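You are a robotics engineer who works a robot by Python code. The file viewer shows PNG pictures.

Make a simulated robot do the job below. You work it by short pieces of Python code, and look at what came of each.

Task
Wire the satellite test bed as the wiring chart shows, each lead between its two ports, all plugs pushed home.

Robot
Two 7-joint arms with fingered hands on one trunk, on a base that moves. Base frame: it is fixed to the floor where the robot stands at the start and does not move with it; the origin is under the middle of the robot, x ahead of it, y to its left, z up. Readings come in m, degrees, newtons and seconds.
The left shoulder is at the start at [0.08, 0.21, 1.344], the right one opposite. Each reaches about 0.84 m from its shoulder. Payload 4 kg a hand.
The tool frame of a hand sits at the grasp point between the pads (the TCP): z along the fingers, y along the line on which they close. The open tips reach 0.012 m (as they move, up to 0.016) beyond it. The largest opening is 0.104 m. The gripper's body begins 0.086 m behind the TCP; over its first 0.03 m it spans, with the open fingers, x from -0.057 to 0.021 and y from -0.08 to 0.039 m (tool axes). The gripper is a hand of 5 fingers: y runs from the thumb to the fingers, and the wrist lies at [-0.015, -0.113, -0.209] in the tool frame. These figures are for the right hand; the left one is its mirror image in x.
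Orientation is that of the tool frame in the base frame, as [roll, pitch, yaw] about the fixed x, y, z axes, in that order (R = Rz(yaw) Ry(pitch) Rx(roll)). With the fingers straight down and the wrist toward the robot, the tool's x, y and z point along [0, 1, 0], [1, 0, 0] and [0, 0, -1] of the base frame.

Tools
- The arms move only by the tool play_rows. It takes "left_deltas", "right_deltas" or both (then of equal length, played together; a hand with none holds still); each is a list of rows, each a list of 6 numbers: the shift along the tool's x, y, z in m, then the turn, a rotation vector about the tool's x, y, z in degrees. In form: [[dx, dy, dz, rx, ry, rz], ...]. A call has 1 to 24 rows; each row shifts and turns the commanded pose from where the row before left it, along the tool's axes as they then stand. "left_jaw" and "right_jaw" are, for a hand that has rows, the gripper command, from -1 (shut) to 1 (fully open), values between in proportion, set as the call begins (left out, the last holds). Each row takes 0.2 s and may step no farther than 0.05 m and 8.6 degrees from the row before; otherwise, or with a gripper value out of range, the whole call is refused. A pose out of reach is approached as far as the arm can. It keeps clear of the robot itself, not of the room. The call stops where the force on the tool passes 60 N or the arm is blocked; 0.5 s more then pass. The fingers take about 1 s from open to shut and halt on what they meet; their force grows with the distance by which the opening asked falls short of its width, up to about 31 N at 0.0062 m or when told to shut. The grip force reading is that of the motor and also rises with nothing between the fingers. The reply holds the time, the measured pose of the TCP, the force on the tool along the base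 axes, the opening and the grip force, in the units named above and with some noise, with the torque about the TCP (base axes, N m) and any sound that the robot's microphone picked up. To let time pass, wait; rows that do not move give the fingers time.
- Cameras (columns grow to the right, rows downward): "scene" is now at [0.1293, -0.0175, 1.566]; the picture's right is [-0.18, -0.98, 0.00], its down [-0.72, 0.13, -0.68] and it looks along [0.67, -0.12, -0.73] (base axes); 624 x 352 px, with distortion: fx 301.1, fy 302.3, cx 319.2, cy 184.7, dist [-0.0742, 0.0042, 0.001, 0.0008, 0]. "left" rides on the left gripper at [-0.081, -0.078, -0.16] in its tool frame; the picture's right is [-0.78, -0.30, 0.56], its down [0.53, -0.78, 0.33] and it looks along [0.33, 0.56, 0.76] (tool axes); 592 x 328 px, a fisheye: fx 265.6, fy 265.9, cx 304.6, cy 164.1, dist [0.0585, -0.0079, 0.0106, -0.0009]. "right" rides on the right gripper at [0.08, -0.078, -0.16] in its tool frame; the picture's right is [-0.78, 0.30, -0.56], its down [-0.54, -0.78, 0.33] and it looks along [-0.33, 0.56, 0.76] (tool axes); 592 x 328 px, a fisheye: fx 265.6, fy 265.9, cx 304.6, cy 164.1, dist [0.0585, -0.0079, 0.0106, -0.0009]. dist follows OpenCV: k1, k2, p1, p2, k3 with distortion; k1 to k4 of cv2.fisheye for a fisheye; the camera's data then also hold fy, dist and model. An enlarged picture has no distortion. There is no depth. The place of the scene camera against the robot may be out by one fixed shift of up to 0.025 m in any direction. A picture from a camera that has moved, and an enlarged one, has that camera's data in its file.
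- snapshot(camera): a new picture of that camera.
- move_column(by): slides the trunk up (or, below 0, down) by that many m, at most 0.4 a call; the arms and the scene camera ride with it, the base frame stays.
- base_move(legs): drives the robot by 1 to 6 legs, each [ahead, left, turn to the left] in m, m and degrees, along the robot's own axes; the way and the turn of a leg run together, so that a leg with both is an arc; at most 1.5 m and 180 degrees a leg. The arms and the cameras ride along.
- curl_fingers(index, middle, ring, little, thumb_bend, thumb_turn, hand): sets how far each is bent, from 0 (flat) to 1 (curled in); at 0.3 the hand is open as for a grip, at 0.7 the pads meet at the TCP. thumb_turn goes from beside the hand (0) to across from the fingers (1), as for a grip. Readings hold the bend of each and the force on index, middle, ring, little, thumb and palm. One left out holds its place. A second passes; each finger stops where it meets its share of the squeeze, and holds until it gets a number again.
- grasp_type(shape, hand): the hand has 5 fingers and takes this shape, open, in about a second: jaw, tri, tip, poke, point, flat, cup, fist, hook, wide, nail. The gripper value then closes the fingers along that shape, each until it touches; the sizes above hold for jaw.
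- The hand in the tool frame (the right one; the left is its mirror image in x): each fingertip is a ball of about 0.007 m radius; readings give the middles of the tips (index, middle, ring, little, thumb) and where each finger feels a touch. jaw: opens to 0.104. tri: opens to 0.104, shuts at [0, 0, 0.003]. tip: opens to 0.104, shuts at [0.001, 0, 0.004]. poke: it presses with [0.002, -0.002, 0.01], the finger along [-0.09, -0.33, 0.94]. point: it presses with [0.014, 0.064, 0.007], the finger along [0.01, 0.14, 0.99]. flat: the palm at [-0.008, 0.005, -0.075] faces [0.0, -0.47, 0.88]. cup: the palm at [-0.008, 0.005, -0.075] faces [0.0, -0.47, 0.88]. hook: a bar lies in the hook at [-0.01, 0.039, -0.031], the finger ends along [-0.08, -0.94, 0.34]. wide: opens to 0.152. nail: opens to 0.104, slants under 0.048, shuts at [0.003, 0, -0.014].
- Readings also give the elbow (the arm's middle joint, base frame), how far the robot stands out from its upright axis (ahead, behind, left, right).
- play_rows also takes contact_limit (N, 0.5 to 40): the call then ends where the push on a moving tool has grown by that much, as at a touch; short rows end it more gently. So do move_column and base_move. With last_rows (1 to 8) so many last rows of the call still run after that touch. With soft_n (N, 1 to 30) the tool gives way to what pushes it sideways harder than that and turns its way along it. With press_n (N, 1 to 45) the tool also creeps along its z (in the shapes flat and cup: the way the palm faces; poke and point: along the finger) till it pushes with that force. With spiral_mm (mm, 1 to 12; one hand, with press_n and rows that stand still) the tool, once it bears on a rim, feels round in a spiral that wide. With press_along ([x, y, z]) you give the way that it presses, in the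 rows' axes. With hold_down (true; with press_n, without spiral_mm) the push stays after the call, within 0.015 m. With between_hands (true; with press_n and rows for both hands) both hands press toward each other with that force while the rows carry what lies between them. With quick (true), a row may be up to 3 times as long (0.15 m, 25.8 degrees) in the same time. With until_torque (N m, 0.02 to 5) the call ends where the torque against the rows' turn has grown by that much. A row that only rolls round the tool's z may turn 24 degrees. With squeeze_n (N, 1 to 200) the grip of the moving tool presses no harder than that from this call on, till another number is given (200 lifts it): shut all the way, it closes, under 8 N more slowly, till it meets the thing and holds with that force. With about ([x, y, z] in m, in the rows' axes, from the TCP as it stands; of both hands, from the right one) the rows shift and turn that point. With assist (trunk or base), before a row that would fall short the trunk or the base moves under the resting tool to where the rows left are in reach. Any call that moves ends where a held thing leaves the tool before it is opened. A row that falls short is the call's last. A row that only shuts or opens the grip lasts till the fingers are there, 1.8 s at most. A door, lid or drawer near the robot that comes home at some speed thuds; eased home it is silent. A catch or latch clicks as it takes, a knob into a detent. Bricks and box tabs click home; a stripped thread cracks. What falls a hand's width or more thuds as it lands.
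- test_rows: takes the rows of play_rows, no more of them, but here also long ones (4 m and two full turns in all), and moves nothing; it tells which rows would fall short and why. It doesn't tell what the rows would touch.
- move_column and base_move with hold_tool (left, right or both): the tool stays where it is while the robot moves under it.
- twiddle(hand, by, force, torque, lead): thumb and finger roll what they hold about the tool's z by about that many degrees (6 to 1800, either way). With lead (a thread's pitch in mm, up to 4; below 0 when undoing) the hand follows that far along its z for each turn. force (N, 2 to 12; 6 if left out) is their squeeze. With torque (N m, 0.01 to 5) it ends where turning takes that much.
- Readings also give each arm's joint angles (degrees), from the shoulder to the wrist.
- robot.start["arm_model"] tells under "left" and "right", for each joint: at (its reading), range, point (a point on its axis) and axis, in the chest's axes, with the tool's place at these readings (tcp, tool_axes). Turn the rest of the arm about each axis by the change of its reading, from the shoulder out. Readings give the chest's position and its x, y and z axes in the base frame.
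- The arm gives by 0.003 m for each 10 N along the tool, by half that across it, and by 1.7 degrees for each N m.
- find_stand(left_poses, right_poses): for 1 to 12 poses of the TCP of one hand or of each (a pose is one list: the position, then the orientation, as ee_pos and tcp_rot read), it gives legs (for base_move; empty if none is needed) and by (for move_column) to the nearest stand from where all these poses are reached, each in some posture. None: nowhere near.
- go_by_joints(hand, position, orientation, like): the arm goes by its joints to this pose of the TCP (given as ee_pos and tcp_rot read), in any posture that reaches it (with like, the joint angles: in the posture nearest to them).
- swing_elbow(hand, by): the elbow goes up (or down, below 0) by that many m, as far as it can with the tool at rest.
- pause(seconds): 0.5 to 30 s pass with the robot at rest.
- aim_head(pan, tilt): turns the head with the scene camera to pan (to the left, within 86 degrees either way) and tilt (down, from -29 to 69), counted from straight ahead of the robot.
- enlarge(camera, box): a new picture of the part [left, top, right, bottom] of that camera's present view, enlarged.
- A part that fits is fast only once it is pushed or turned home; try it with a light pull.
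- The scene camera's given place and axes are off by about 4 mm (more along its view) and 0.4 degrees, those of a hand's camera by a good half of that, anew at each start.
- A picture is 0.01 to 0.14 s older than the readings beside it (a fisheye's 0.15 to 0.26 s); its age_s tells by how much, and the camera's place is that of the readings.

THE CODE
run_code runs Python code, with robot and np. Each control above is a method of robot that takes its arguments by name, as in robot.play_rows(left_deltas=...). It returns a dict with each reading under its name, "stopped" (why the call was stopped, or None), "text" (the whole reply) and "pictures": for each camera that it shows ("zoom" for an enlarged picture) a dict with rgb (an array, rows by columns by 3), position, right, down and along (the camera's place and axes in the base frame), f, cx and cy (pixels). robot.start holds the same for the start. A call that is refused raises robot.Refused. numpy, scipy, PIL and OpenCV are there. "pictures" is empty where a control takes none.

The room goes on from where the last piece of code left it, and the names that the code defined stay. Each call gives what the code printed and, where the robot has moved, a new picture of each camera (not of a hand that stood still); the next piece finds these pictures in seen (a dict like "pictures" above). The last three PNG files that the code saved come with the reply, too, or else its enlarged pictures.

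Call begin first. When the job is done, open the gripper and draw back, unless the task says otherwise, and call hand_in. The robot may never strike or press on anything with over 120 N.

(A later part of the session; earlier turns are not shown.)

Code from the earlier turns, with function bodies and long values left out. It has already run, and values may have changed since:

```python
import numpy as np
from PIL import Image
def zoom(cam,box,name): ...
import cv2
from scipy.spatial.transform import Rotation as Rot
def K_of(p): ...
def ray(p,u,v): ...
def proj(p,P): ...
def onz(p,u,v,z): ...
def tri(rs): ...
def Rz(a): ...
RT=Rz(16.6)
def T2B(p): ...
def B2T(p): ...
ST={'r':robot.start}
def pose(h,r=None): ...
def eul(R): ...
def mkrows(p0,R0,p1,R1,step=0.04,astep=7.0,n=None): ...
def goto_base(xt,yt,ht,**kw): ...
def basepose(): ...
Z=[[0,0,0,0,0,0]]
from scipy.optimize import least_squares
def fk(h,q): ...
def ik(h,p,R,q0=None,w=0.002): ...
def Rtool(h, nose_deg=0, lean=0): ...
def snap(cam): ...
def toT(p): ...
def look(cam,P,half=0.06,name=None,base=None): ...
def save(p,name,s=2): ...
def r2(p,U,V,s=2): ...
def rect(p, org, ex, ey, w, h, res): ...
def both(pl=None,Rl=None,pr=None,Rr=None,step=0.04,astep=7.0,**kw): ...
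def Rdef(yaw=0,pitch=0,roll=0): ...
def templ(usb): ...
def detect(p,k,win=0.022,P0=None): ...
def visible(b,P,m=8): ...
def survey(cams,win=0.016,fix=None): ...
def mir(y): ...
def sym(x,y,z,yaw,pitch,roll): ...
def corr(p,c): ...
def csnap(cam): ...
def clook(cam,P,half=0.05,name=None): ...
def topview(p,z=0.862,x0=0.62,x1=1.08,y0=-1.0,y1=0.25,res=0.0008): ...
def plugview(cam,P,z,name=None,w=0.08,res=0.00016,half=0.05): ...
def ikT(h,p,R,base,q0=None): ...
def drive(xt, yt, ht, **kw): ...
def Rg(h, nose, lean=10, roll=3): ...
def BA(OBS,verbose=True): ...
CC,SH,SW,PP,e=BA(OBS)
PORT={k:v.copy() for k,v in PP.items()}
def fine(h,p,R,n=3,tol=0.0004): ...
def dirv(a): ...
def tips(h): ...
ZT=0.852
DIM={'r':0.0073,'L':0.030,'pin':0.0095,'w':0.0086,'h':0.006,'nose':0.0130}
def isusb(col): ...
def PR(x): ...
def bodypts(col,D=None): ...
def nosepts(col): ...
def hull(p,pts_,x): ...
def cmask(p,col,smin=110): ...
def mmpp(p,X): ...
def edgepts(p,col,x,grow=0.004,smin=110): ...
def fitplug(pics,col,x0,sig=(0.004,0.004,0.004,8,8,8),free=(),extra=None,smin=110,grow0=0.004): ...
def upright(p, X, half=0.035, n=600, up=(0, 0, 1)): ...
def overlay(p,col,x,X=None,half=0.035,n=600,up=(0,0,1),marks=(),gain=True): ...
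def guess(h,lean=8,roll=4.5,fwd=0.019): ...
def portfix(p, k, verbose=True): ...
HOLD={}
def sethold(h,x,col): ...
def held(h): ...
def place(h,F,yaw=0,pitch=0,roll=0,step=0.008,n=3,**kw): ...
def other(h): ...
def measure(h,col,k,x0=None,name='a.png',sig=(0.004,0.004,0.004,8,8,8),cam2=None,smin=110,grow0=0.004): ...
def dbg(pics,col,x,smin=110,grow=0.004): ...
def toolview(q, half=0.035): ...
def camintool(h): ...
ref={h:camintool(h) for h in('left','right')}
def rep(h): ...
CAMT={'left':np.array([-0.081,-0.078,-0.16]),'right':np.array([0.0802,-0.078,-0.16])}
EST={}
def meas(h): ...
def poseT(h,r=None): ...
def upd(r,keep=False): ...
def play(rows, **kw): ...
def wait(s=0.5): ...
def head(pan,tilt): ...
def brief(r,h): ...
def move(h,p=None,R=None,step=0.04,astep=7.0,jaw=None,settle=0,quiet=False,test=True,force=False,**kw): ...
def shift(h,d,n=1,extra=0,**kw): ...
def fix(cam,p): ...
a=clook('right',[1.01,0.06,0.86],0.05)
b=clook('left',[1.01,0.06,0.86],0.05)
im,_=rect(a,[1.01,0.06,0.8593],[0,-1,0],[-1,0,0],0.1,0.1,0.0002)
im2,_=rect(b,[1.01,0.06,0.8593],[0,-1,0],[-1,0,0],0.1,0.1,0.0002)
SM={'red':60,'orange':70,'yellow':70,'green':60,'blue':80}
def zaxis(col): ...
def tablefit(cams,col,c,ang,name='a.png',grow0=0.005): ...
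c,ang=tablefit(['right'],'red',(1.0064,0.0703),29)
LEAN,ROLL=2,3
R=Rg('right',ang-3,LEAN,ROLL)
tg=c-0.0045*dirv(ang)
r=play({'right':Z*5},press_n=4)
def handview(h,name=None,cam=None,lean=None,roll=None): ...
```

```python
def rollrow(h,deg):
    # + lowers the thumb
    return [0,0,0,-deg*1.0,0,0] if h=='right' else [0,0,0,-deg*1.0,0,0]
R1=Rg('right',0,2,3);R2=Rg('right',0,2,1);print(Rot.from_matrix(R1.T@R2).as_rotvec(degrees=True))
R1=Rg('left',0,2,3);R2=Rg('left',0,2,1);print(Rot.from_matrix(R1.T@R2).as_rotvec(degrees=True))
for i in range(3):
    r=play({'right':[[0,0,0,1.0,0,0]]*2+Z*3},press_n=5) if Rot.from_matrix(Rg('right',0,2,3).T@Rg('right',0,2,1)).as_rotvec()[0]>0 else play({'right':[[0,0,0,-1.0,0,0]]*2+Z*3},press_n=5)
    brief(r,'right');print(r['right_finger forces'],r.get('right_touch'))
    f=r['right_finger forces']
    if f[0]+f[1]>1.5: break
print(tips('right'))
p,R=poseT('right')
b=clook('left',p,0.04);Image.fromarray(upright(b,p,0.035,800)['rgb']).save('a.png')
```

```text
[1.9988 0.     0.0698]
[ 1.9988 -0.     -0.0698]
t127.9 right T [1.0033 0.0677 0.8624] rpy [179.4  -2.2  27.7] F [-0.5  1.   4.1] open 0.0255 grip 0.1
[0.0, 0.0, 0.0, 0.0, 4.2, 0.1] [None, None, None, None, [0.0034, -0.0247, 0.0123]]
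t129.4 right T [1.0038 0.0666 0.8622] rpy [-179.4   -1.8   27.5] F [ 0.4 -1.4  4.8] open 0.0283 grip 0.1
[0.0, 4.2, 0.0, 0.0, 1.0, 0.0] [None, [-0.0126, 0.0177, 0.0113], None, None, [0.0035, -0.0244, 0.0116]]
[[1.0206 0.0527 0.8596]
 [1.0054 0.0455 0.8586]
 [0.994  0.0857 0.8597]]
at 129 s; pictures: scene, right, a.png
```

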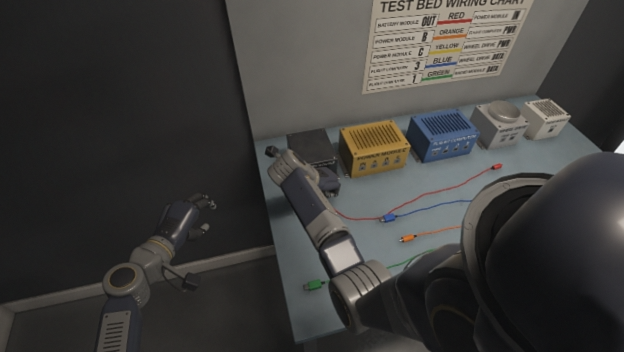

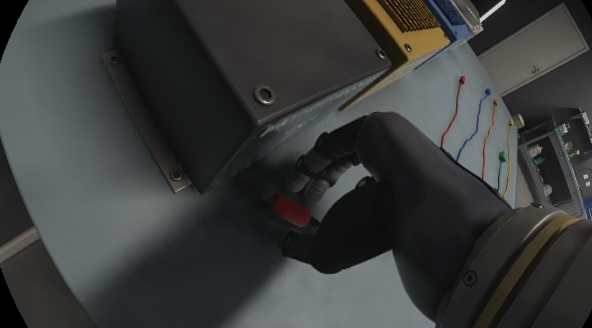

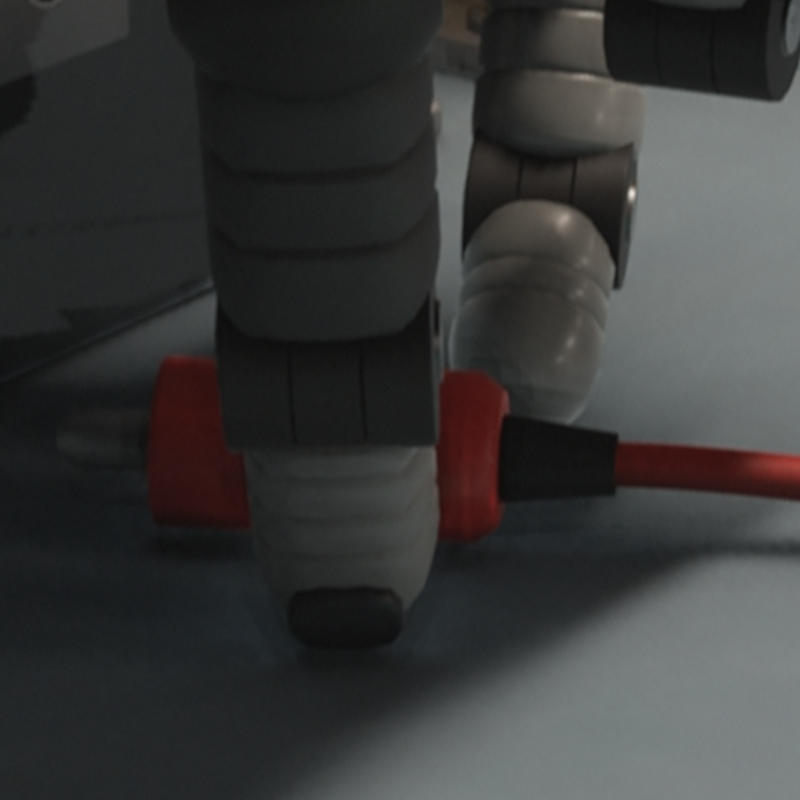

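```python
ZT=0.8507
LEAN,ROLL=0,0
p,R=poseT('right')
tg=c-0.0035*dirv(ang)
move('right',[tg[0],tg[1],0.865],Rg('right',28,0,0),step=0.003)
r=play({'right':Z*5},press_n=5);brief(r,'right');print(r['right_finger forces'])
r=play({'right':Z*3},press_n=5,right_jaw=-1,squeeze_n=10);brief(r,'right');print(r['right_finger forces'],r.get('right_touch'))
r=shift('right',[-0.008,0,0.010],n=3);print(r['right_finger forces'],r.get('right_touch'))
ims=[]
p,R=poseT('right')
for i in range(4):
    r=wait(0.5 if i==0 else 5);print(r['clock'],r['right_opening'],r['right_finger forces'],r.get('right_touch'))
    b=clook('left',p,0.04);ims.append(upright(b,p-[0,0,0.004],0.03,400)['rgb'])
Image.fromarray(np.hstack(ims)).save('a.png')
```

```text
t130.1 right T [1.0044 0.0686 0.8638] rpy [-179.9    0.    28.2] F [-0.8 -1.2  1.3] open 0.0261 grip 0.0
t131.3 right T [1.004  0.0689 0.8614] rpy [-179.8   -0.2   28.4] F [ 0.1 -0.2  4.4] open 0.0263 grip 0.1
[1.3, 1.6, 0.1, 0.1, 1.6, 0.1]
t132.4 right T [1.0052 0.069  0.8623] rpy [-179.8   -0.4   28.3] F [0.8 0.5 5. ] open 0.0086 grip 9.8
[6.2, 2.0, 0.1, 0.1, 6.2, 0.0] [[0.0072, 0.0094, 0.0096], [-0.0093, 0.0055, 0.0039], None, None, [0.0013, -0.0123, 0.0056]]
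t133.4 right T [0.9965 0.0695 0.8712] rpy [-179.8   -0.3   28.4] F [ 0.2  0.2 -0.8] open 0.0091 grip 10.3
[5.3, 4.2, 0.1, 0.1, 9.4, 0.0] [[0.0083, 0.0064, 0.0041], [-0.0087, 0.0061, 0.0052], None, None, [0.0003, -0.0088, 0.0039]]
133.9 0.0091 [5.2, 4.3, 0.0, 0.1, 9.4, 0.0] [[0.0084, 0.0063, 0.0044], [-0.0098, 0.006, 0.0044], None, None, [0.0005, -0.0091, 0.0028]]
138.9 0.0101 [5.9, 3.8, 0.1, 0.0, 9.7, 0.1] [[0.0079, 0.0049, 0.0037], [-0.0088, 0.0052, 0.004], None, None, [-0.0003, -0.0088, 0.0023]]
143.9 0.0101 [5.9, 3.9, 0.0, 0.0, 9.7, 0.0] [[0.0078, 0.0048, 0.0045], [-0.0093, 0.0063, 0.0043], None, None, [0.0, -0.0088, 0.0032]]
148.9 0.0101 [5.9, 3.8, 0.1, 0.0, 9.7, 0.0] [[0.0074, 0.0047, 0.005], [-0.0092, 0.0058, 0.0036], None, None, [-0.0001, -0.009, 0.0032]]
at 149 s; pictures: scene, right, a.png
```

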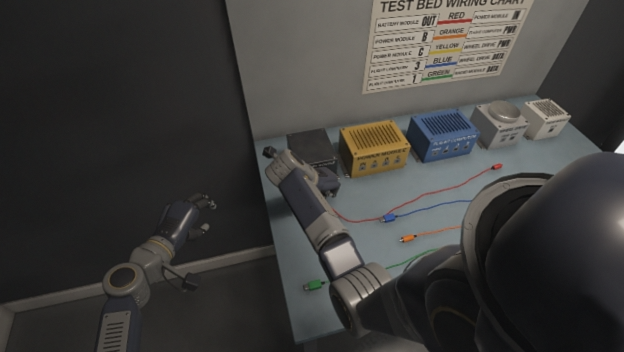

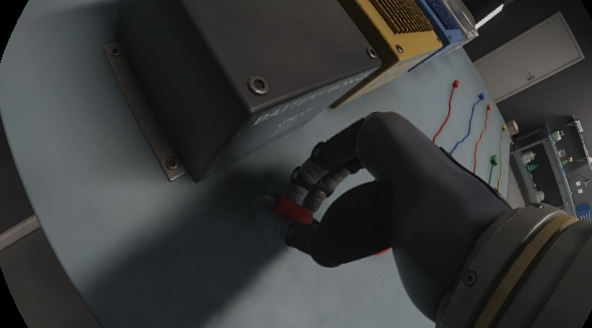

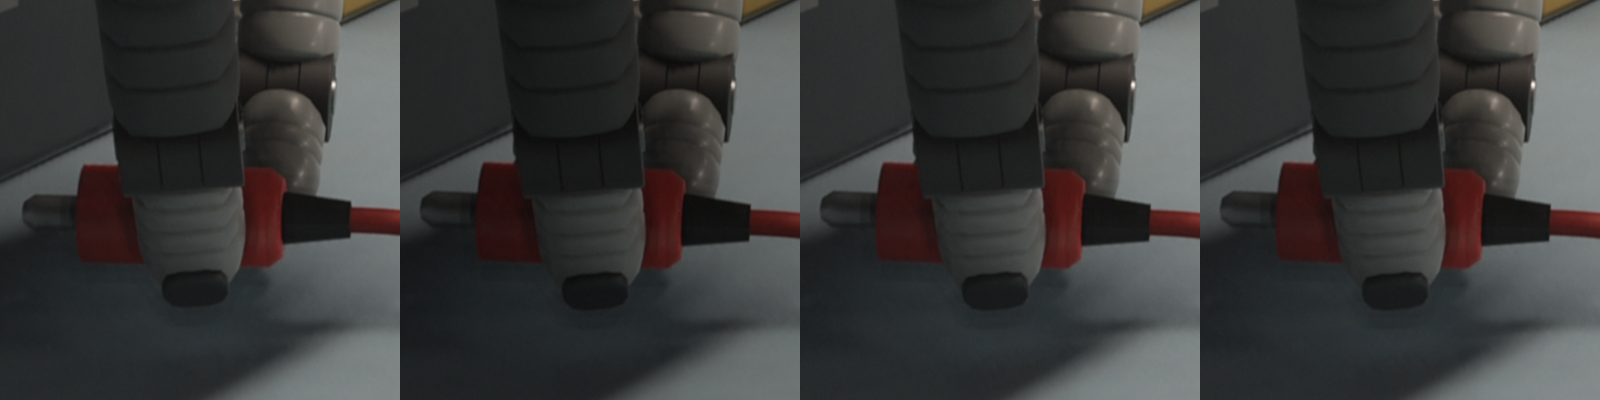

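```python
def guess(h,fwd=0.0185):
    p,R=poseT(h);G=R@Rg(h,0,LEAN,ROLL).T
    e=Rot.from_matrix(G).as_euler('ZYX',degrees=True)
    return np.r_[p+G@np.array([fwd,0,-0.004]),e[0],-e[1],e[2]]
PF={}
def portfix(p,k,cam):
    Q,sc,_=detect(p,k,0.005)
    key=(cam,tuple(np.round(p['position'],5)))
    if sc>0.9:
        a=Q-p['position'];b=PORT[k]-p['position'];a/=np.linalg.norm(a);b/=np.linalg.norm(b)
        PF[key]=Rot.from_rotvec(np.cross(a,b)).as_matrix()
        print('port',k,'seen off by',((Q-PORT[k])*1000).round(1),round(float(sc),2))
    elif key not in PF:
        print('port',k,'not seen, no cache',round(float(sc),2));return p
    q=dict(p)
    for kk in('right','down','along'): q[kk]=PF[key]@p[kk]
    return q
def measure(h,col,k,x0=None,name='a.png',sig=(0.002,0.002,0.002,4,4,4),cam2=None,grow0=0.003,pause=0.5):
    if pause: wait(pause)
    x0=held(h) if x0 is None else x0
    a=clook(h,x0[:3]-[0.008,0,0],0.035)
    cam2=cam2 or other(h)
    b=clook(cam2,(x0[:3]-[0.03,0,0]+PORT[k]+[0.005,0,0])/2,0.022+0.5*np.linalg.norm(PORT[k]-x0[:3]+[0.035,0,0]))
    b=portfix(b,k,cam2)
    x=fitplug([a,b],col,x0,sig,smin=SM[col],grow0=grow0)
    print('was',x0,'\nfit',x,'off port (mm)',((x[:3]-PORT[k])*1000).round(1))
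    Image.fromarray(np.hstack([overlay(a,col,x,up=(0,1,0)),overlay(b,col,x,marks=[PORT[k]])])).save(name)
    ST['ab']=(a,b)
    return x
def place(h,F,yaw=0,pitch=0,roll=0,step=0.008,**kw):
    a,A=HOLD[h];R=PR([0,0,0,yaw,pitch,roll])@A.T;p=np.array(F)-R@a
    r=move(h,p,R,step=step,astep=4,**kw)
    print('held',held(h));return r
sethold('right',guess('right'),'red')
place('right',PORT['OUT']-[0.028,0,0])
x=measure('right','red','OUT')
```

```text
t150.8 right T [1.002  0.0586 0.8924] rpy [-179.9    0.1   -0.1] F [-0.  -0.5 -0.2] open 0.0101 grip 10.1
held [ 1.0205  0.0586  0.8884 -0.06   -0.12   -0.0599]
port OUT seen off by [0.  1.5 1.3] 0.91
was [ 1.0205  0.0586  0.8884 -0.06   -0.12   -0.0599] 
fit [1.0177 0.0591 0.8871 7.7214 3.0531 9.4666] off port (mm) [-31.5   0.6  -2.8]
at 151 s; pictures: scene, right, a.png
```

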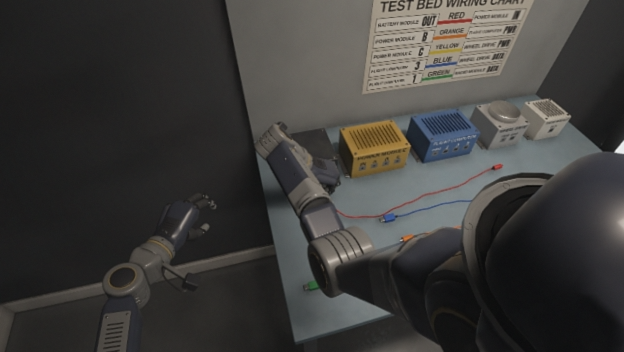

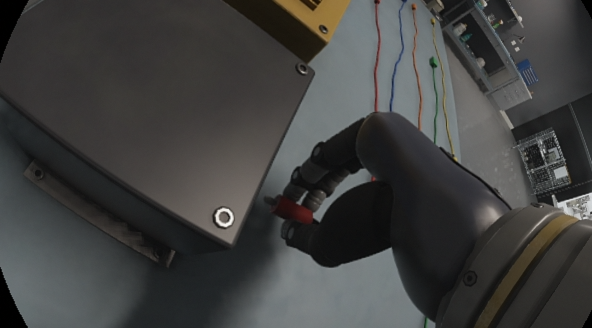

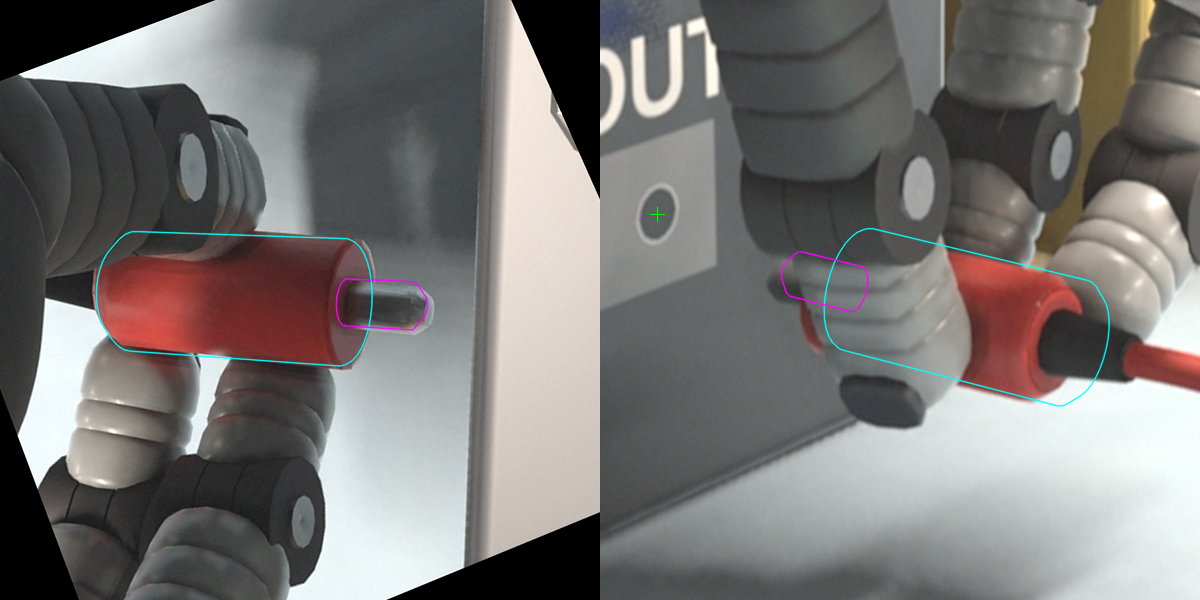

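```python
a,b=ST['ab'];x0=held('right')
dbg([a,b],'red',x0,smin=60,grow=0.003)
print(fitplug([a],'red',x0,(0.002,0.002,0.002,4,4,0.01),smin=60,grow0=0.003))
print(fitplug([b],'red',x0,(0.002,0.002,0.002,4,4,0.01),smin=60,grow0=0.003))
print(fitplug([a,b],'red',x0,(0.002,0.002,0.002,4,4,0.01),smin=60,grow0=0.003))
```

```text
[ 1.022   0.0638  0.8951 12.4844 -7.8705 -0.0599]
[ 1.017   0.0639  0.8886  3.4289 -0.043  -0.0599]
[ 1.0177  0.0591  0.8871  7.8404  3.1347 -0.0599]
at 151 s; pictures: b.png
```

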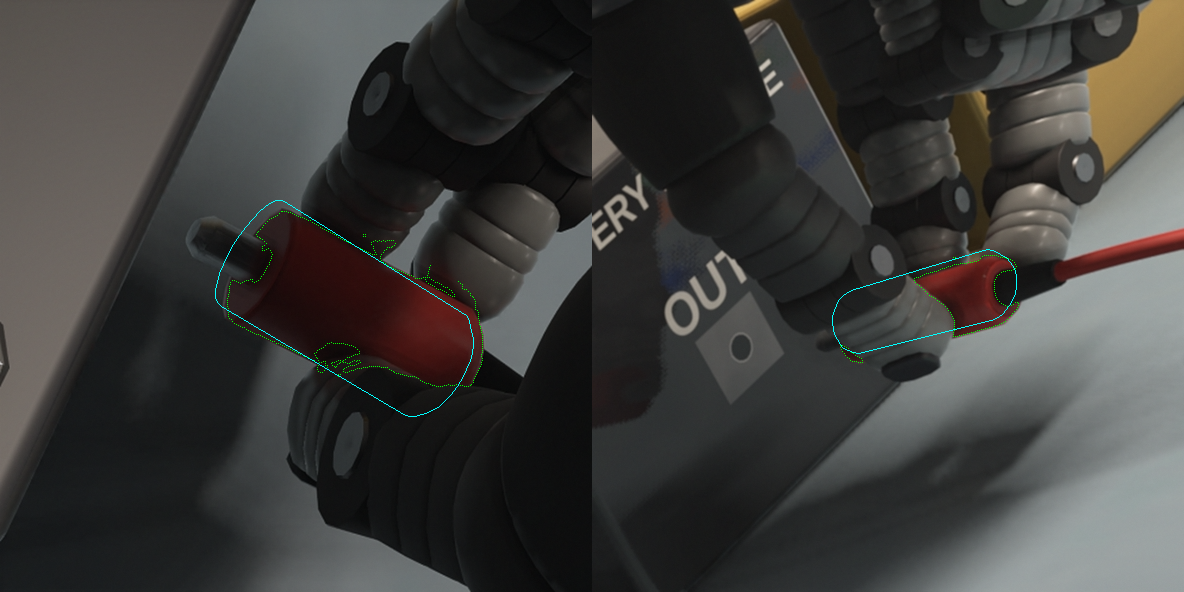

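```python
VV={}
def overlay(p,col,x,X=None,half=0.035,n=600,up=(0,0,1),marks=(),gain=True,key=None,draw=True):
    X=x[:3]-PR(x)[:,0]*0.010 if X is None else X
    q=upright(p,X,half,n,up);im=q['rgb'].astype(float)
    if key: VV[key]=q
    if gain: im=255*(im/max(np.percentile(im,99.5),60)).clip(0,1)**0.7
    im=np.ascontiguousarray(im.astype(np.uint8))
    if draw:
        for pts_,c in[(bodypts(col),(0,255,255)),(nosepts(col),(255,0,255))]:
            uv,_=hull(q,pts_,x);o=im.copy();cv2.polylines(o,[np.round(uv*16).astype(np.int32)],True,c,1,cv2.LINE_AA,4);im=cv2.addWeighted(o,0.6,im,0.4,0)
    for M in marks:
        u=proj(q,M)[0];cv2.drawMarker(im,(int(round(u[0])),int(round(u[1]))),(0,255,0),cv2.MARKER_CROSS,14,1)
    return im
def show2(col,x,k,name='a.png',draw=True):
    a,b=ST['ab']
    Image.fromarray(np.hstack([overlay(a,col,x,up=(0,1,0),key='a',draw=draw),overlay(b,col,x,marks=[PORT[k]],key='b',draw=draw)])).save(name)
def ptfit(x0,picks,sig=(0.003,0.003,0.003,5,5,3)):
    # picks: (model point, (U,V) in the two-panel picture, weight)
    x0=np.array(x0);sc_=np.array([1e-3]*3+[2,2,2])
    def res(v):
        y=v*sc_;out=[]
        for m,(U,V) in picks:
            q=VV['a'] if U<600 else VV['b'];m=np.array([m,0,0]) if np.isscalar(m) else np.array(m)
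            X=y[:3]+PR(y)@(m/1000)
            out.append((proj(q,X)[0]-[U%600,V])*mmpp(q,X)/0.3)
        return np.r_[np.concatenate(out),(y-x0)/np.array(sig)]
    s=least_squares(res,x0/sc_);print('resid mm',(s.fun[:-6]*0.3).round(1));return s.x*sc_
xo=x.copy()
VV['a']=upright(a,xo[:3]-PR(xo)[:,0]*0.006,0.035,600,(0,1,0));VV['b']=upright(b,xo[:3]-PR(xo)[:,0]*0.006,0.035,600)
x=ptfit(x0,[(9.5,(425,310)),(0,(352,305)),(-30.3,(114,290)),(9.5,(775,285)),(-30.3,(1053,343)),(-40,(1130,360))])
print(x,(x[:3]-PORT['OUT'])*1000)
show2('red',x,'OUT')
```

```text
resid mm [ 1.2 -0.2  0.5 -0.6  1.  -1.8  0.8 -1.   1.3 -0.5  0.9 -0.6]
[ 1.0188  0.0594  0.8866  3.0648 -0.6234 -0.0599] [-30.4095   0.8705  -3.3061]
at 151 s; pictures: a.png
```

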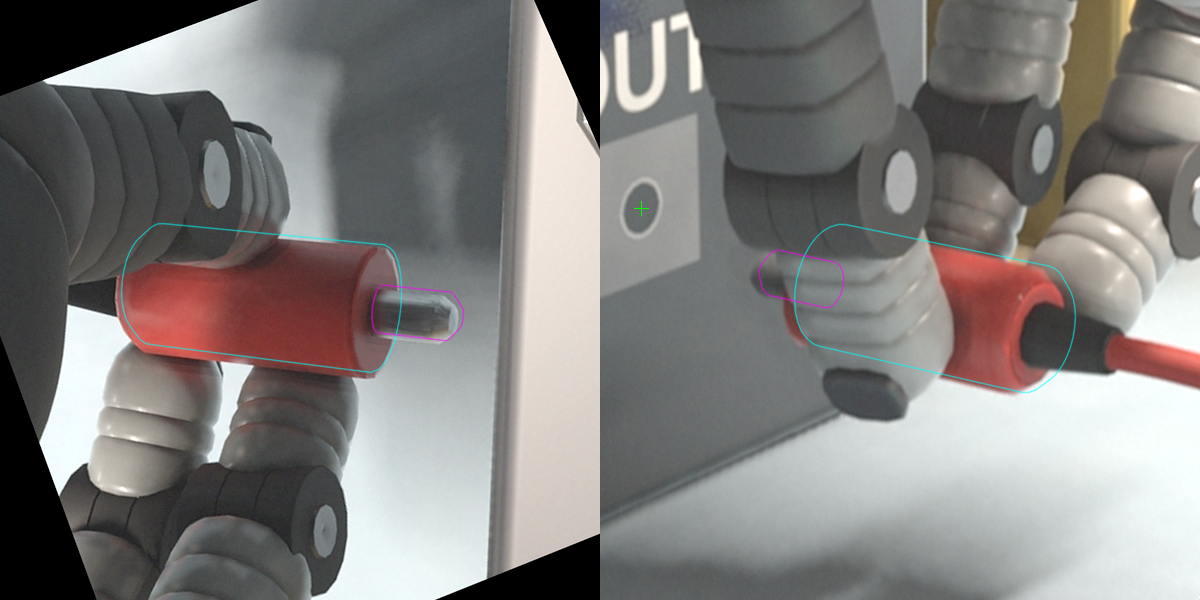

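```python
x[3]=4.0
sethold('right',x,'red')
place('right',PORT['OUT']+[-0.016,-0.0005,0.0003],step=0.005)
r=shift('right',[0.010,0,0],n=10,contact_limit=2.5)
print(r['right_finger forces'],r.get('right_touch'),held('right'))
def view2(h,col,k,x=None,cam2=None,draw=True,name='a.png'):
    wait(0.5);x=held(h) if x is None else x
    a=clook(h,x[:3]-[0.01,0,0],0.035);cam2=cam2 or other(h)
    b=portfix(clook(cam2,(x[:3]-[0.03,0,0]+PORT[k]+[0.005,0,0])/2,0.022+0.5*np.linalg.norm(PORT[k]-x[:3]+[0.035,0,0])),k,cam2)
    ST['ab']=(a,b);show2(col,x,k,name,draw)
view2('right','red','OUT')
```

```text
t152.3 right T [1.0162 0.0582 0.8954] rpy [-179.7   -0.3   -4. ] F [-0.1 -0.5 -0.4] open 0.0101 grip 9.8
held [ 1.0331  0.0578  0.8897  0.0371 -0.1715  0.142 ]
STOPPED: stopped in row 10 (right hand): the force on the tool changed by as much as was asked; the commanded pose now lies on the row's line, as far along as the tool got
t155.1 right T [1.0249 0.058  0.8949] rpy [-179.6   -0.3   -4. ] F [ 0.2 -0.7  0. ] open 0.0101 grip 9.3
[6.6, 3.8, 0.0, 0.0, 9.1, 0.1] [[0.0077, 0.0049, 0.004], [-0.0097, 0.0061, 0.0039], None, None, [-0.0005, -0.0094, 0.0033]] [ 1.0418  0.0576  0.8892  0.062  -0.1861  0.2296]
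at 156 s; pictures: scene, right, a.png
```

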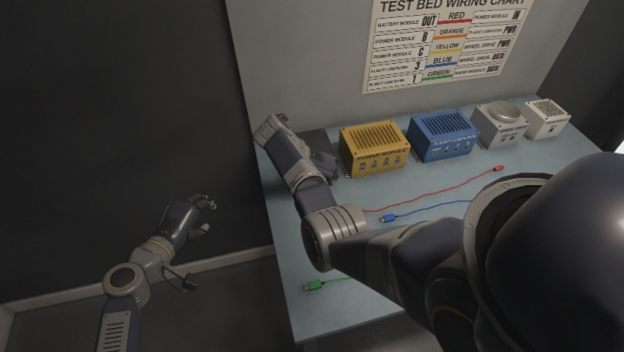

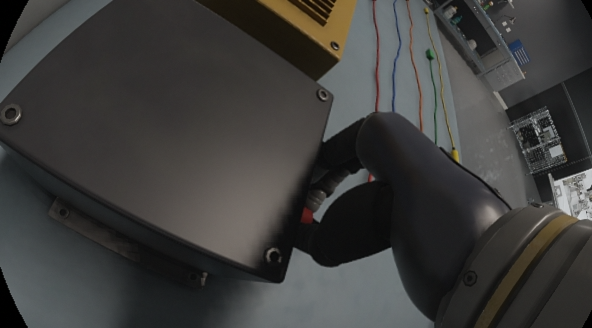

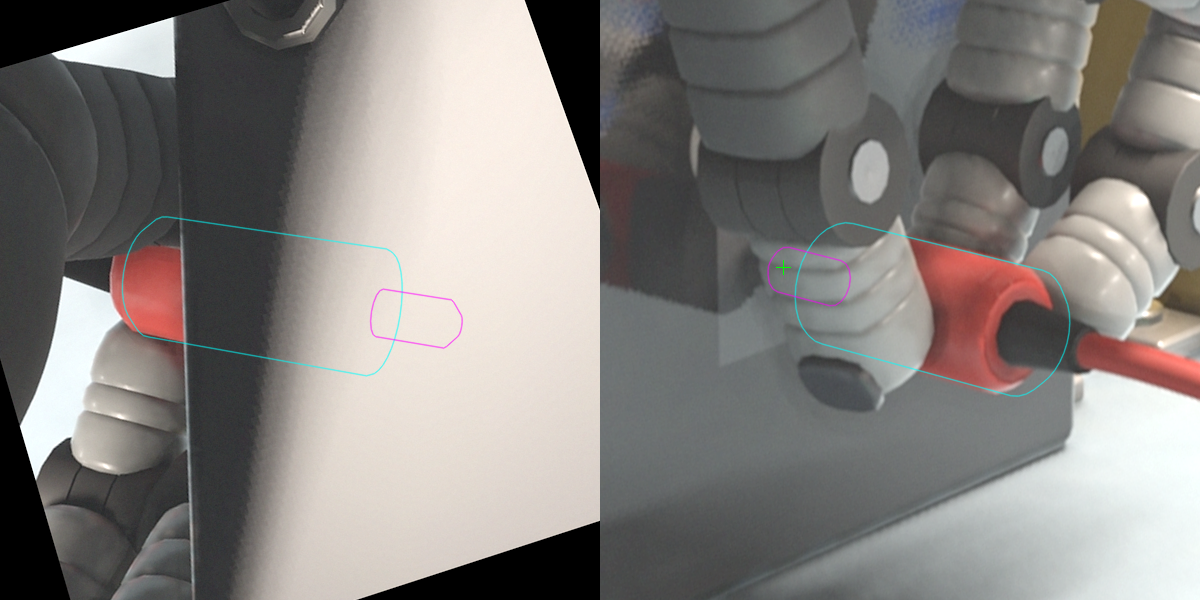

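```python
def ft(r,h): print('   F',B2T(r[h+'_force']).round(1),'M',B2T(r[h+'_ft_torque']).round(2),'fingers',r[h+'_finger forces'],r.get(h+'_touch'))
r=play({'right':Z*2},right_jaw=-1,squeeze_n=18);ft(r,'right')
r=shift('right',[0.008,0,0],n=8,contact_limit=8);ft(r,'right')
r=wait(0.5);ft(r,'right');print(r['text'][-600:])
view2('right','red','OUT')
b=clook('left',[1.035,0.058,0.92],0.08);Image.fromarray(upright(b,[1.035,0.058,0.92],0.07,700)['rgb']).save('b.png')
```

```text
F [-0.8 -2.5 -0.3] M [-0.01 -0.03  0.02] fingers [10.2, 8.3, 0.0, 0.0, 16.7, 0.0] [[0.0074, 0.0058, 0.0033], [-0.0076, 0.0056, 0.0035], None, None, [0.0, -0.0081, 0.0028]]
STOPPED: stopped in row 8 (right hand): the force on the tool changed by as much as was asked; the commanded pose now lies on the row's line, as far along as the tool got
t158.5 right T [1.0278 0.0579 0.8938] rpy [-179.8   -0.1   -4.3] F [-2.2 -2.7  0.1] open 0.0087 grip 17.9
   F [-2.2 -2.7  0.1] M [ 0.   -0.03 -0.01] fingers [11.0, 8.2, 0.1, 0.0, 16.4, 0.0] [[0.009, 0.0065, 0.0032], [-0.0075, 0.0057, 0.0039], None, None, [0.0007, -0.0089, 0.0027]]
   F [-4.8 -1.9  0.1] M [-0.   -0.01 -0.04] fingers [10.9, 8.0, 0.1, 0.0, 16.5, 0.0] [[0.0091, 0.0058, 0.0038], [-0.0078, 0.0063, 0.0028], None, None, [0.0002, -0.0092, 0.0028]]
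0.0077, 0.0111, 0.0026], [-0.0253, -0.0044, -0.0656], [-0.037, -0.0049, -0.0707], [-0.0004, -0.014, 0.0025]]
right_touch: [[0.0091, 0.0058, 0.0038], [-0.0078, 0.0063, 0.0028], -, -, [0.0002, -0.0092, 0.0028]]
right_joint angles: [4.4, 49.6, 9.0, 31.3, -42.3, -91.1, 107.7]
right_elbow: [0.6599, 0.3201, 1.1342]
trunk travel left (down, up): [-0.719, 0.121]
robot x, y, heading: [0.2882, 0.3212, 36.6]
stands out: [0.637, 0.27, 0.282, 0.43]
chest position: [0.2915, 0.3238, 1.3439]
chest axes: [[0.8042, 0.5943, -0.0023], [-0.5943, 0.8042, 0.0007], [0.0023, 0.0008, 1.0]]
head pan, tilt: [-35.0, 50.1]
at 160 s; pictures: scene, a.png, b.png
```

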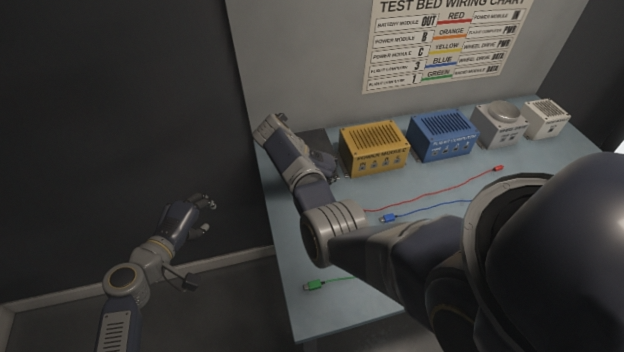

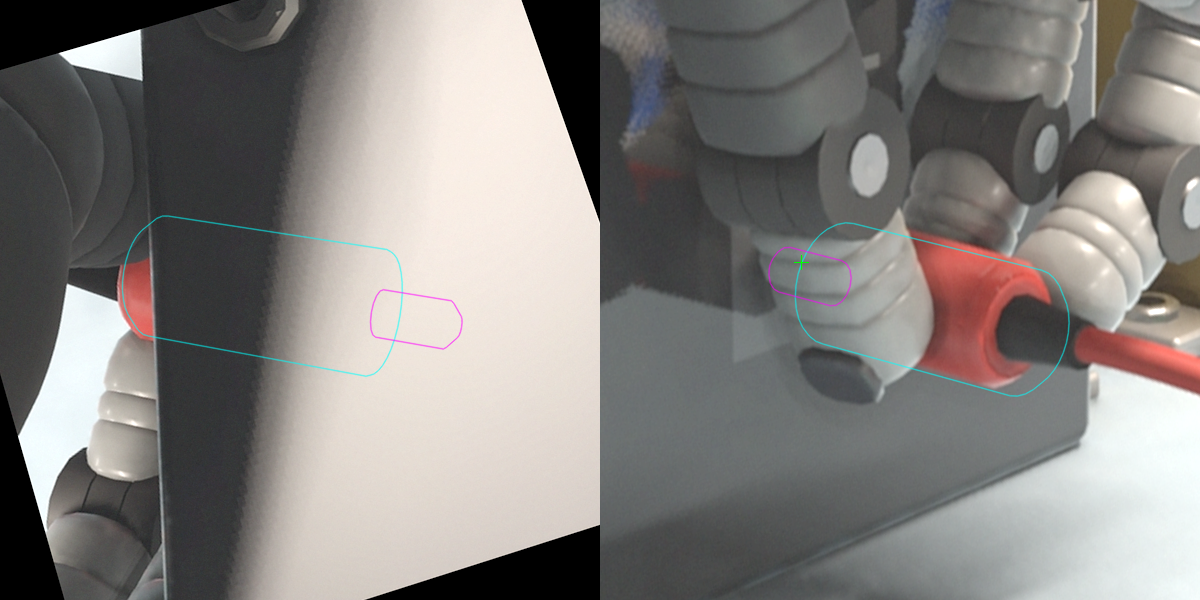

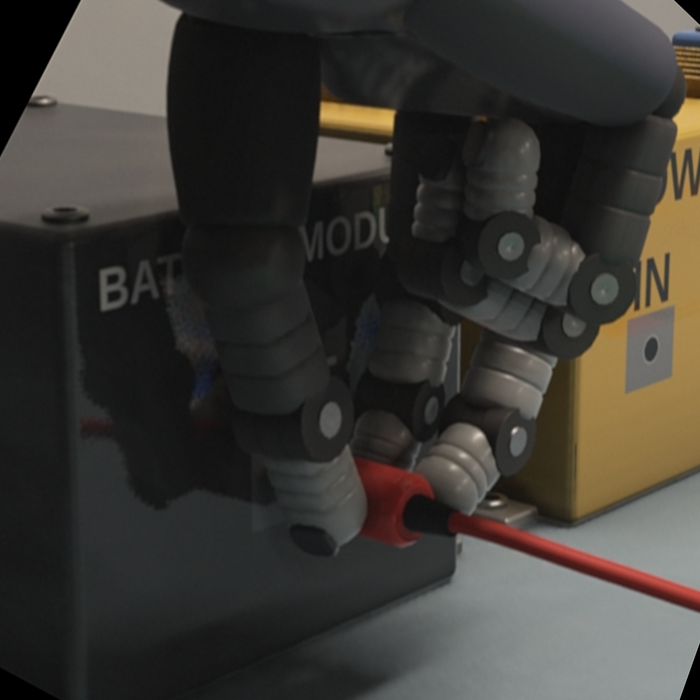

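```python
def along(h,d=(1,0,0)):
    p,R=poseT(h);return [float(v) for v in R.T@np.array(d,float)]
r=play({'right':Z*6},press_n=15,press_along=along('right'));brief(r,'right');ft(r,'right')
print([l for l in r['text'].split('\n') if not l.startswith(('left','right_','chest','head','trunk','robot','stands'))])
print(held('right'))
view2('right','red','OUT')
```

```text
SOUND heard snap
t161.1 right T [1.0325 0.0579 0.8946] rpy [-179.9    0.3   -4.5] F [-9.2 -2.4  1. ] open 0.0091 grip 17.7
   F [-9.2 -2.4  1. ] M [-0.02 -0.07 -0.09] fingers [12.9, 7.5, 0.0, 0.0, 16.4, 0.0] [[0.01, 0.0064, 0.0037], [-0.0094, 0.0063, 0.0029], None, None, [0.0004, -0.009, 0.0027]]
['clock: 161.1', "right joints allow a turn about the tool's z of: [10.0, -180.0]", 'heard: snap']
[ 1.0493  0.0573  0.8888 -0.4402 -0.8058 -0.0272]
port OUT not seen, no cache 0.0
at 162 s; pictures: scene, right, a.png
```

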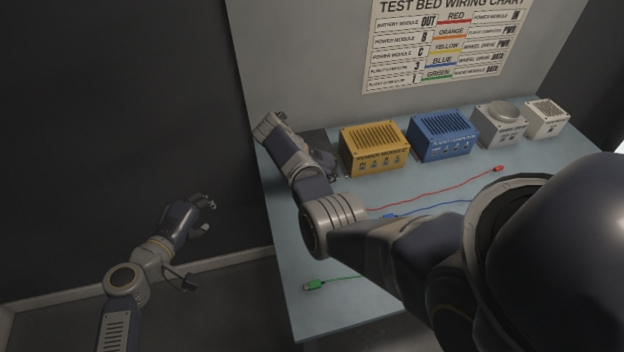

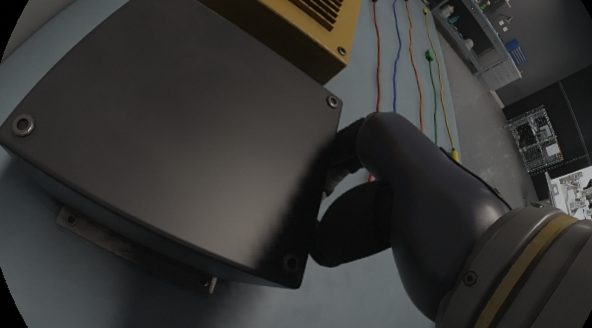

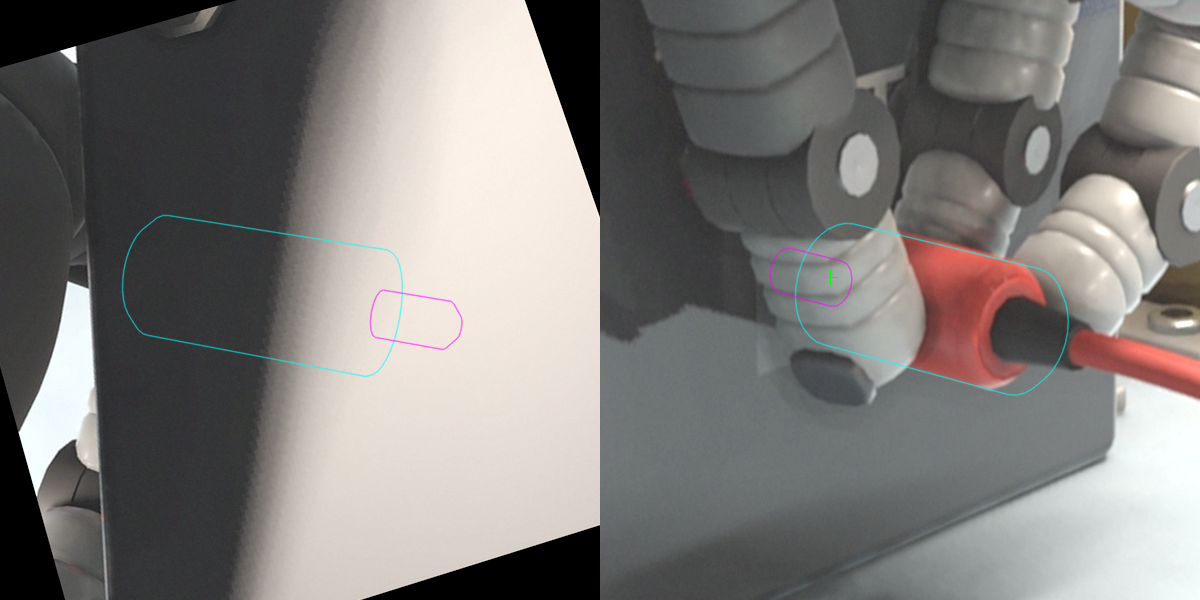

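```python
r=shift('right',[-0.0012,0,0],n=1,extra=1);ft(r,'right')
r=play({'right':Z*3},right_jaw=-0.5);ft(r,'right')
r=shift('right',[-0.008,0,0.025],n=4,contact_limit=6)
r=shift('right',[-0.06,0,0.04],n=3)
wait(0.5)
def seat(k,cams,name='a.png'):
    ims=[]
    for cam in cams:
        X=PORT[k]-[0.01,0,0];b=clook(cam,X,0.04);im=upright(b,X,0.03,500)['rgb'].astype(float)
        ims.append((255*(im/max(np.percentile(im,99.5),60)).clip(0,1)**0.7).astype(np.uint8))
    Image.fromarray(np.hstack(ims)).save(name)
seat('OUT',['left','right'])
```

```text
t162.1 right T [1.0342 0.0588 0.8947] rpy [-179.8    0.    -4.3] F [-5.8 -2.   1.1] open 0.0082 grip 17.8
   F [-5.8 -2.   1.1] M [-0.03  0.04  0.04] fingers [10.8, 7.5, 0.0, 0.1, 16.1, 0.0] [[0.0067, 0.0054, 0.0044], [-0.0097, 0.006, 0.0045], None, None, [-0.0007, -0.0097, 0.0028]]
   F [ 0.1 -0.3 -0.7] M [ 0.03 -0.02 -0.03] fingers [0.0, 0.0, 0.0, 0.0, 0.1, 0.0] None
t166.3 right T [1.0261 0.0583 0.9198] rpy [-179.6   -0.3   -4.4] F [ 0.1 -0.2 -0.1] open 0.0249 grip 0.0
t167.5 right T [0.9666 0.0582 0.9597] rpy [-179.5   -0.5   -4.3] F [ 0.  -0.2  0.9] open 0.0249 grip 0.1
at 168 s; pictures: scene, right, a.png
```

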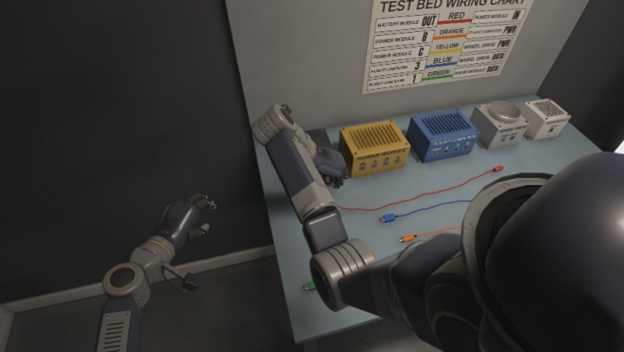

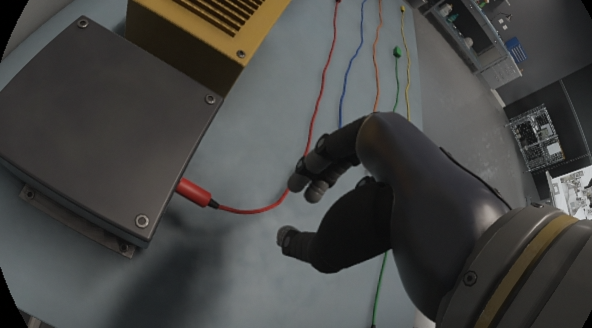

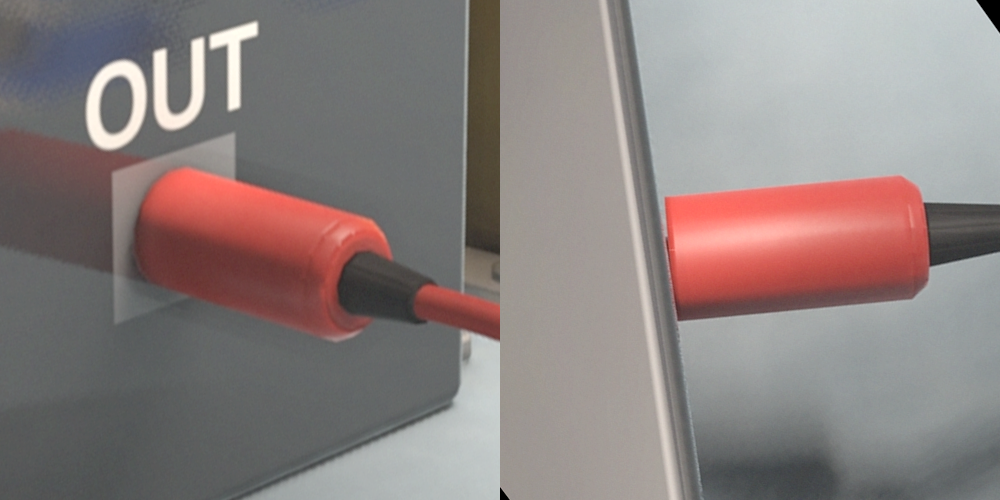

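```python
def rob2T(p):
    x,y,h=basepose();return Rz(h)@np.array(p,float)+[x,y,0]
def neutral(h,z=1.05):
    s=1 if h=='left' else -1
    p,R=poseT(h)
    if p[2]<0.98: move(h,[min(p[0],0.97),p[1],1.0],quiet=True)
    return move(h,rob2T([0.42,s*0.27,z]),Rdef(basepose()[2]))
neutral('right');neutral('left')
drive(0.37,-0.45,0)
head(0,56)
def overview(name='a.png',**kw):
    wait(0.5);Image.fromarray(topview(csnap('scene'),z=0.856,**kw)).save(name)
overview()
```

```text
t172.8 right T [0.8547 0.1143 1.0501] rpy [-179.9    0.1  109.9] F [-0.7  0.6  0.5] open 0.0249 grip 0.0
t176.3 left T [0.671  0.6235 1.0496] rpy [179.9   0.  109.8] F [-0.7  0.2 -0.9] open 0.0371 grip 0.1
base [ 0.37  -0.442  0.132] None
at 183 s; pictures: scene, right, left, a.png
```

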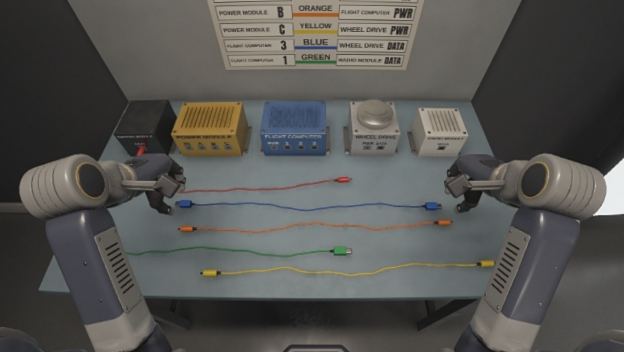

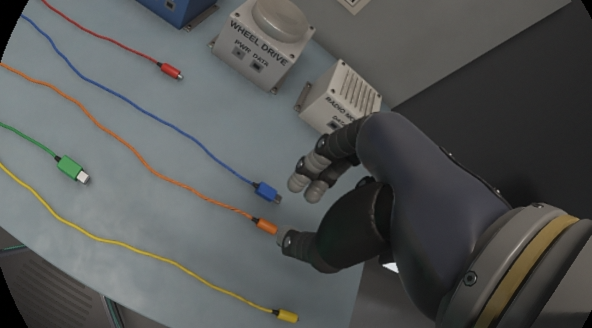

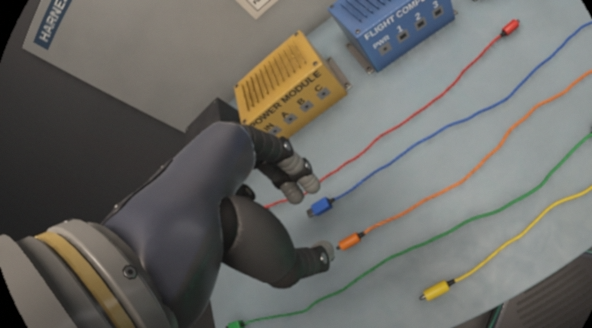

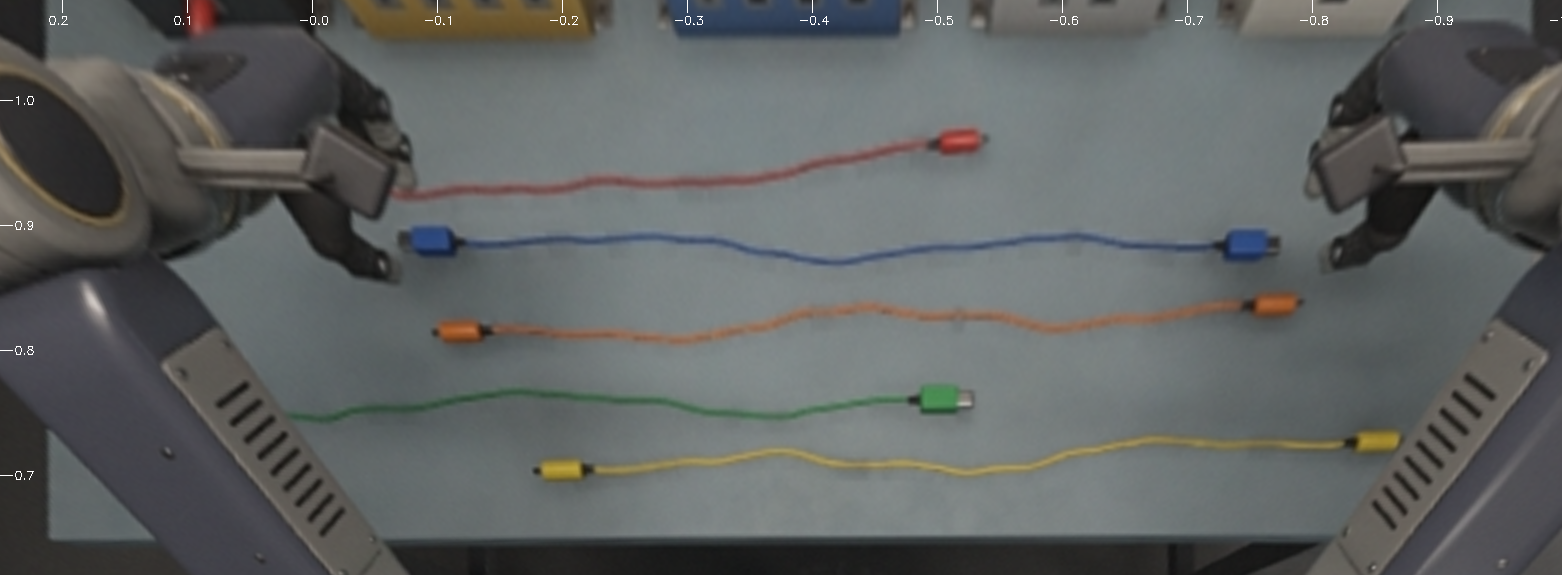

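```python
drive(0.43,-0.40,-12)
def hover(h,col,c,ang,back=0.0035):
    # first look from 6 cm up, a little behind so that the thumb does not hide the plug
    tg=np.array([c[0],c[1],0])-0.02*dirv(ang)
    p,R=poseT(h)
    move(h,[tg[0],tg[1],max(0.97,min(p[2],1.0))],Rg(h,ang,0,0),jaw=-0.46,quiet=True)
    move(h,[tg[0],tg[1],0.895],Rg(h,ang,0,0),step=0.02);wait(0.5)
    return tablefit([h],col,c,ang)
def setdown(h,c,ang,back=0.0035,press=5):
    tg=c-back*dirv(ang);R=Rg(h,ang,0,0)
    move(h,[tg[0],tg[1],0.885],R,step=0.01,quiet=True)
    r=move(h,[tg[0],tg[1],0.8635],R,step=0.003,contact_limit=3)
    if r['stopped'] and poseT(h)[0][2]>0.866: print('early contact');return r
    r=play({h:Z*5},press_n=press);brief(r,h);ft(r,h);return r
def close(h,sq=10,press=5):
    r=play({h:Z*3},press_n=press,squeeze_n=sq,**{h+'_jaw':-1});brief(r,h);ft(r,h)
    r=shift(h,[0,0,0.015],n=3);ft(r,h);return r
c,ang=hover('left','red',(0.967,-0.518),-84)
setdown('left',c,ang)
handview('left','b.png');
```

```text
base [  0.434  -0.401 -11.937] None
t189.2 left T [ 0.9656 -0.498   0.8942] rpy [-180.     0.1   95.9] F [ 0.4  0.9 -0.9] open 0.0272 grip 0.2
plug centre [ 0.9632 -0.5182  0.8581] angle -84.2
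t192.6 left T [ 0.9628 -0.5143  0.8632] rpy [180.    0.1  95.8] F [-0.5 -0.6  0.3] open 0.0272 grip 0.1
t194.0 left T [ 0.9632 -0.5151  0.8618] rpy [180.   -0.1  95.7] F [-1.5  0.3  5.8] open 0.029 grip 0.0
   F [-1.5  0.3  5.8] M [-0.01  0.16 -0.02] fingers [0.0, 0.1, 0.0, 0.1, 5.7, 0.0] [None, None, None, None, [-0.0031, -0.0262, 0.0116]]
at 194 s; pictures: scene, right, left, a.png, b.png
```

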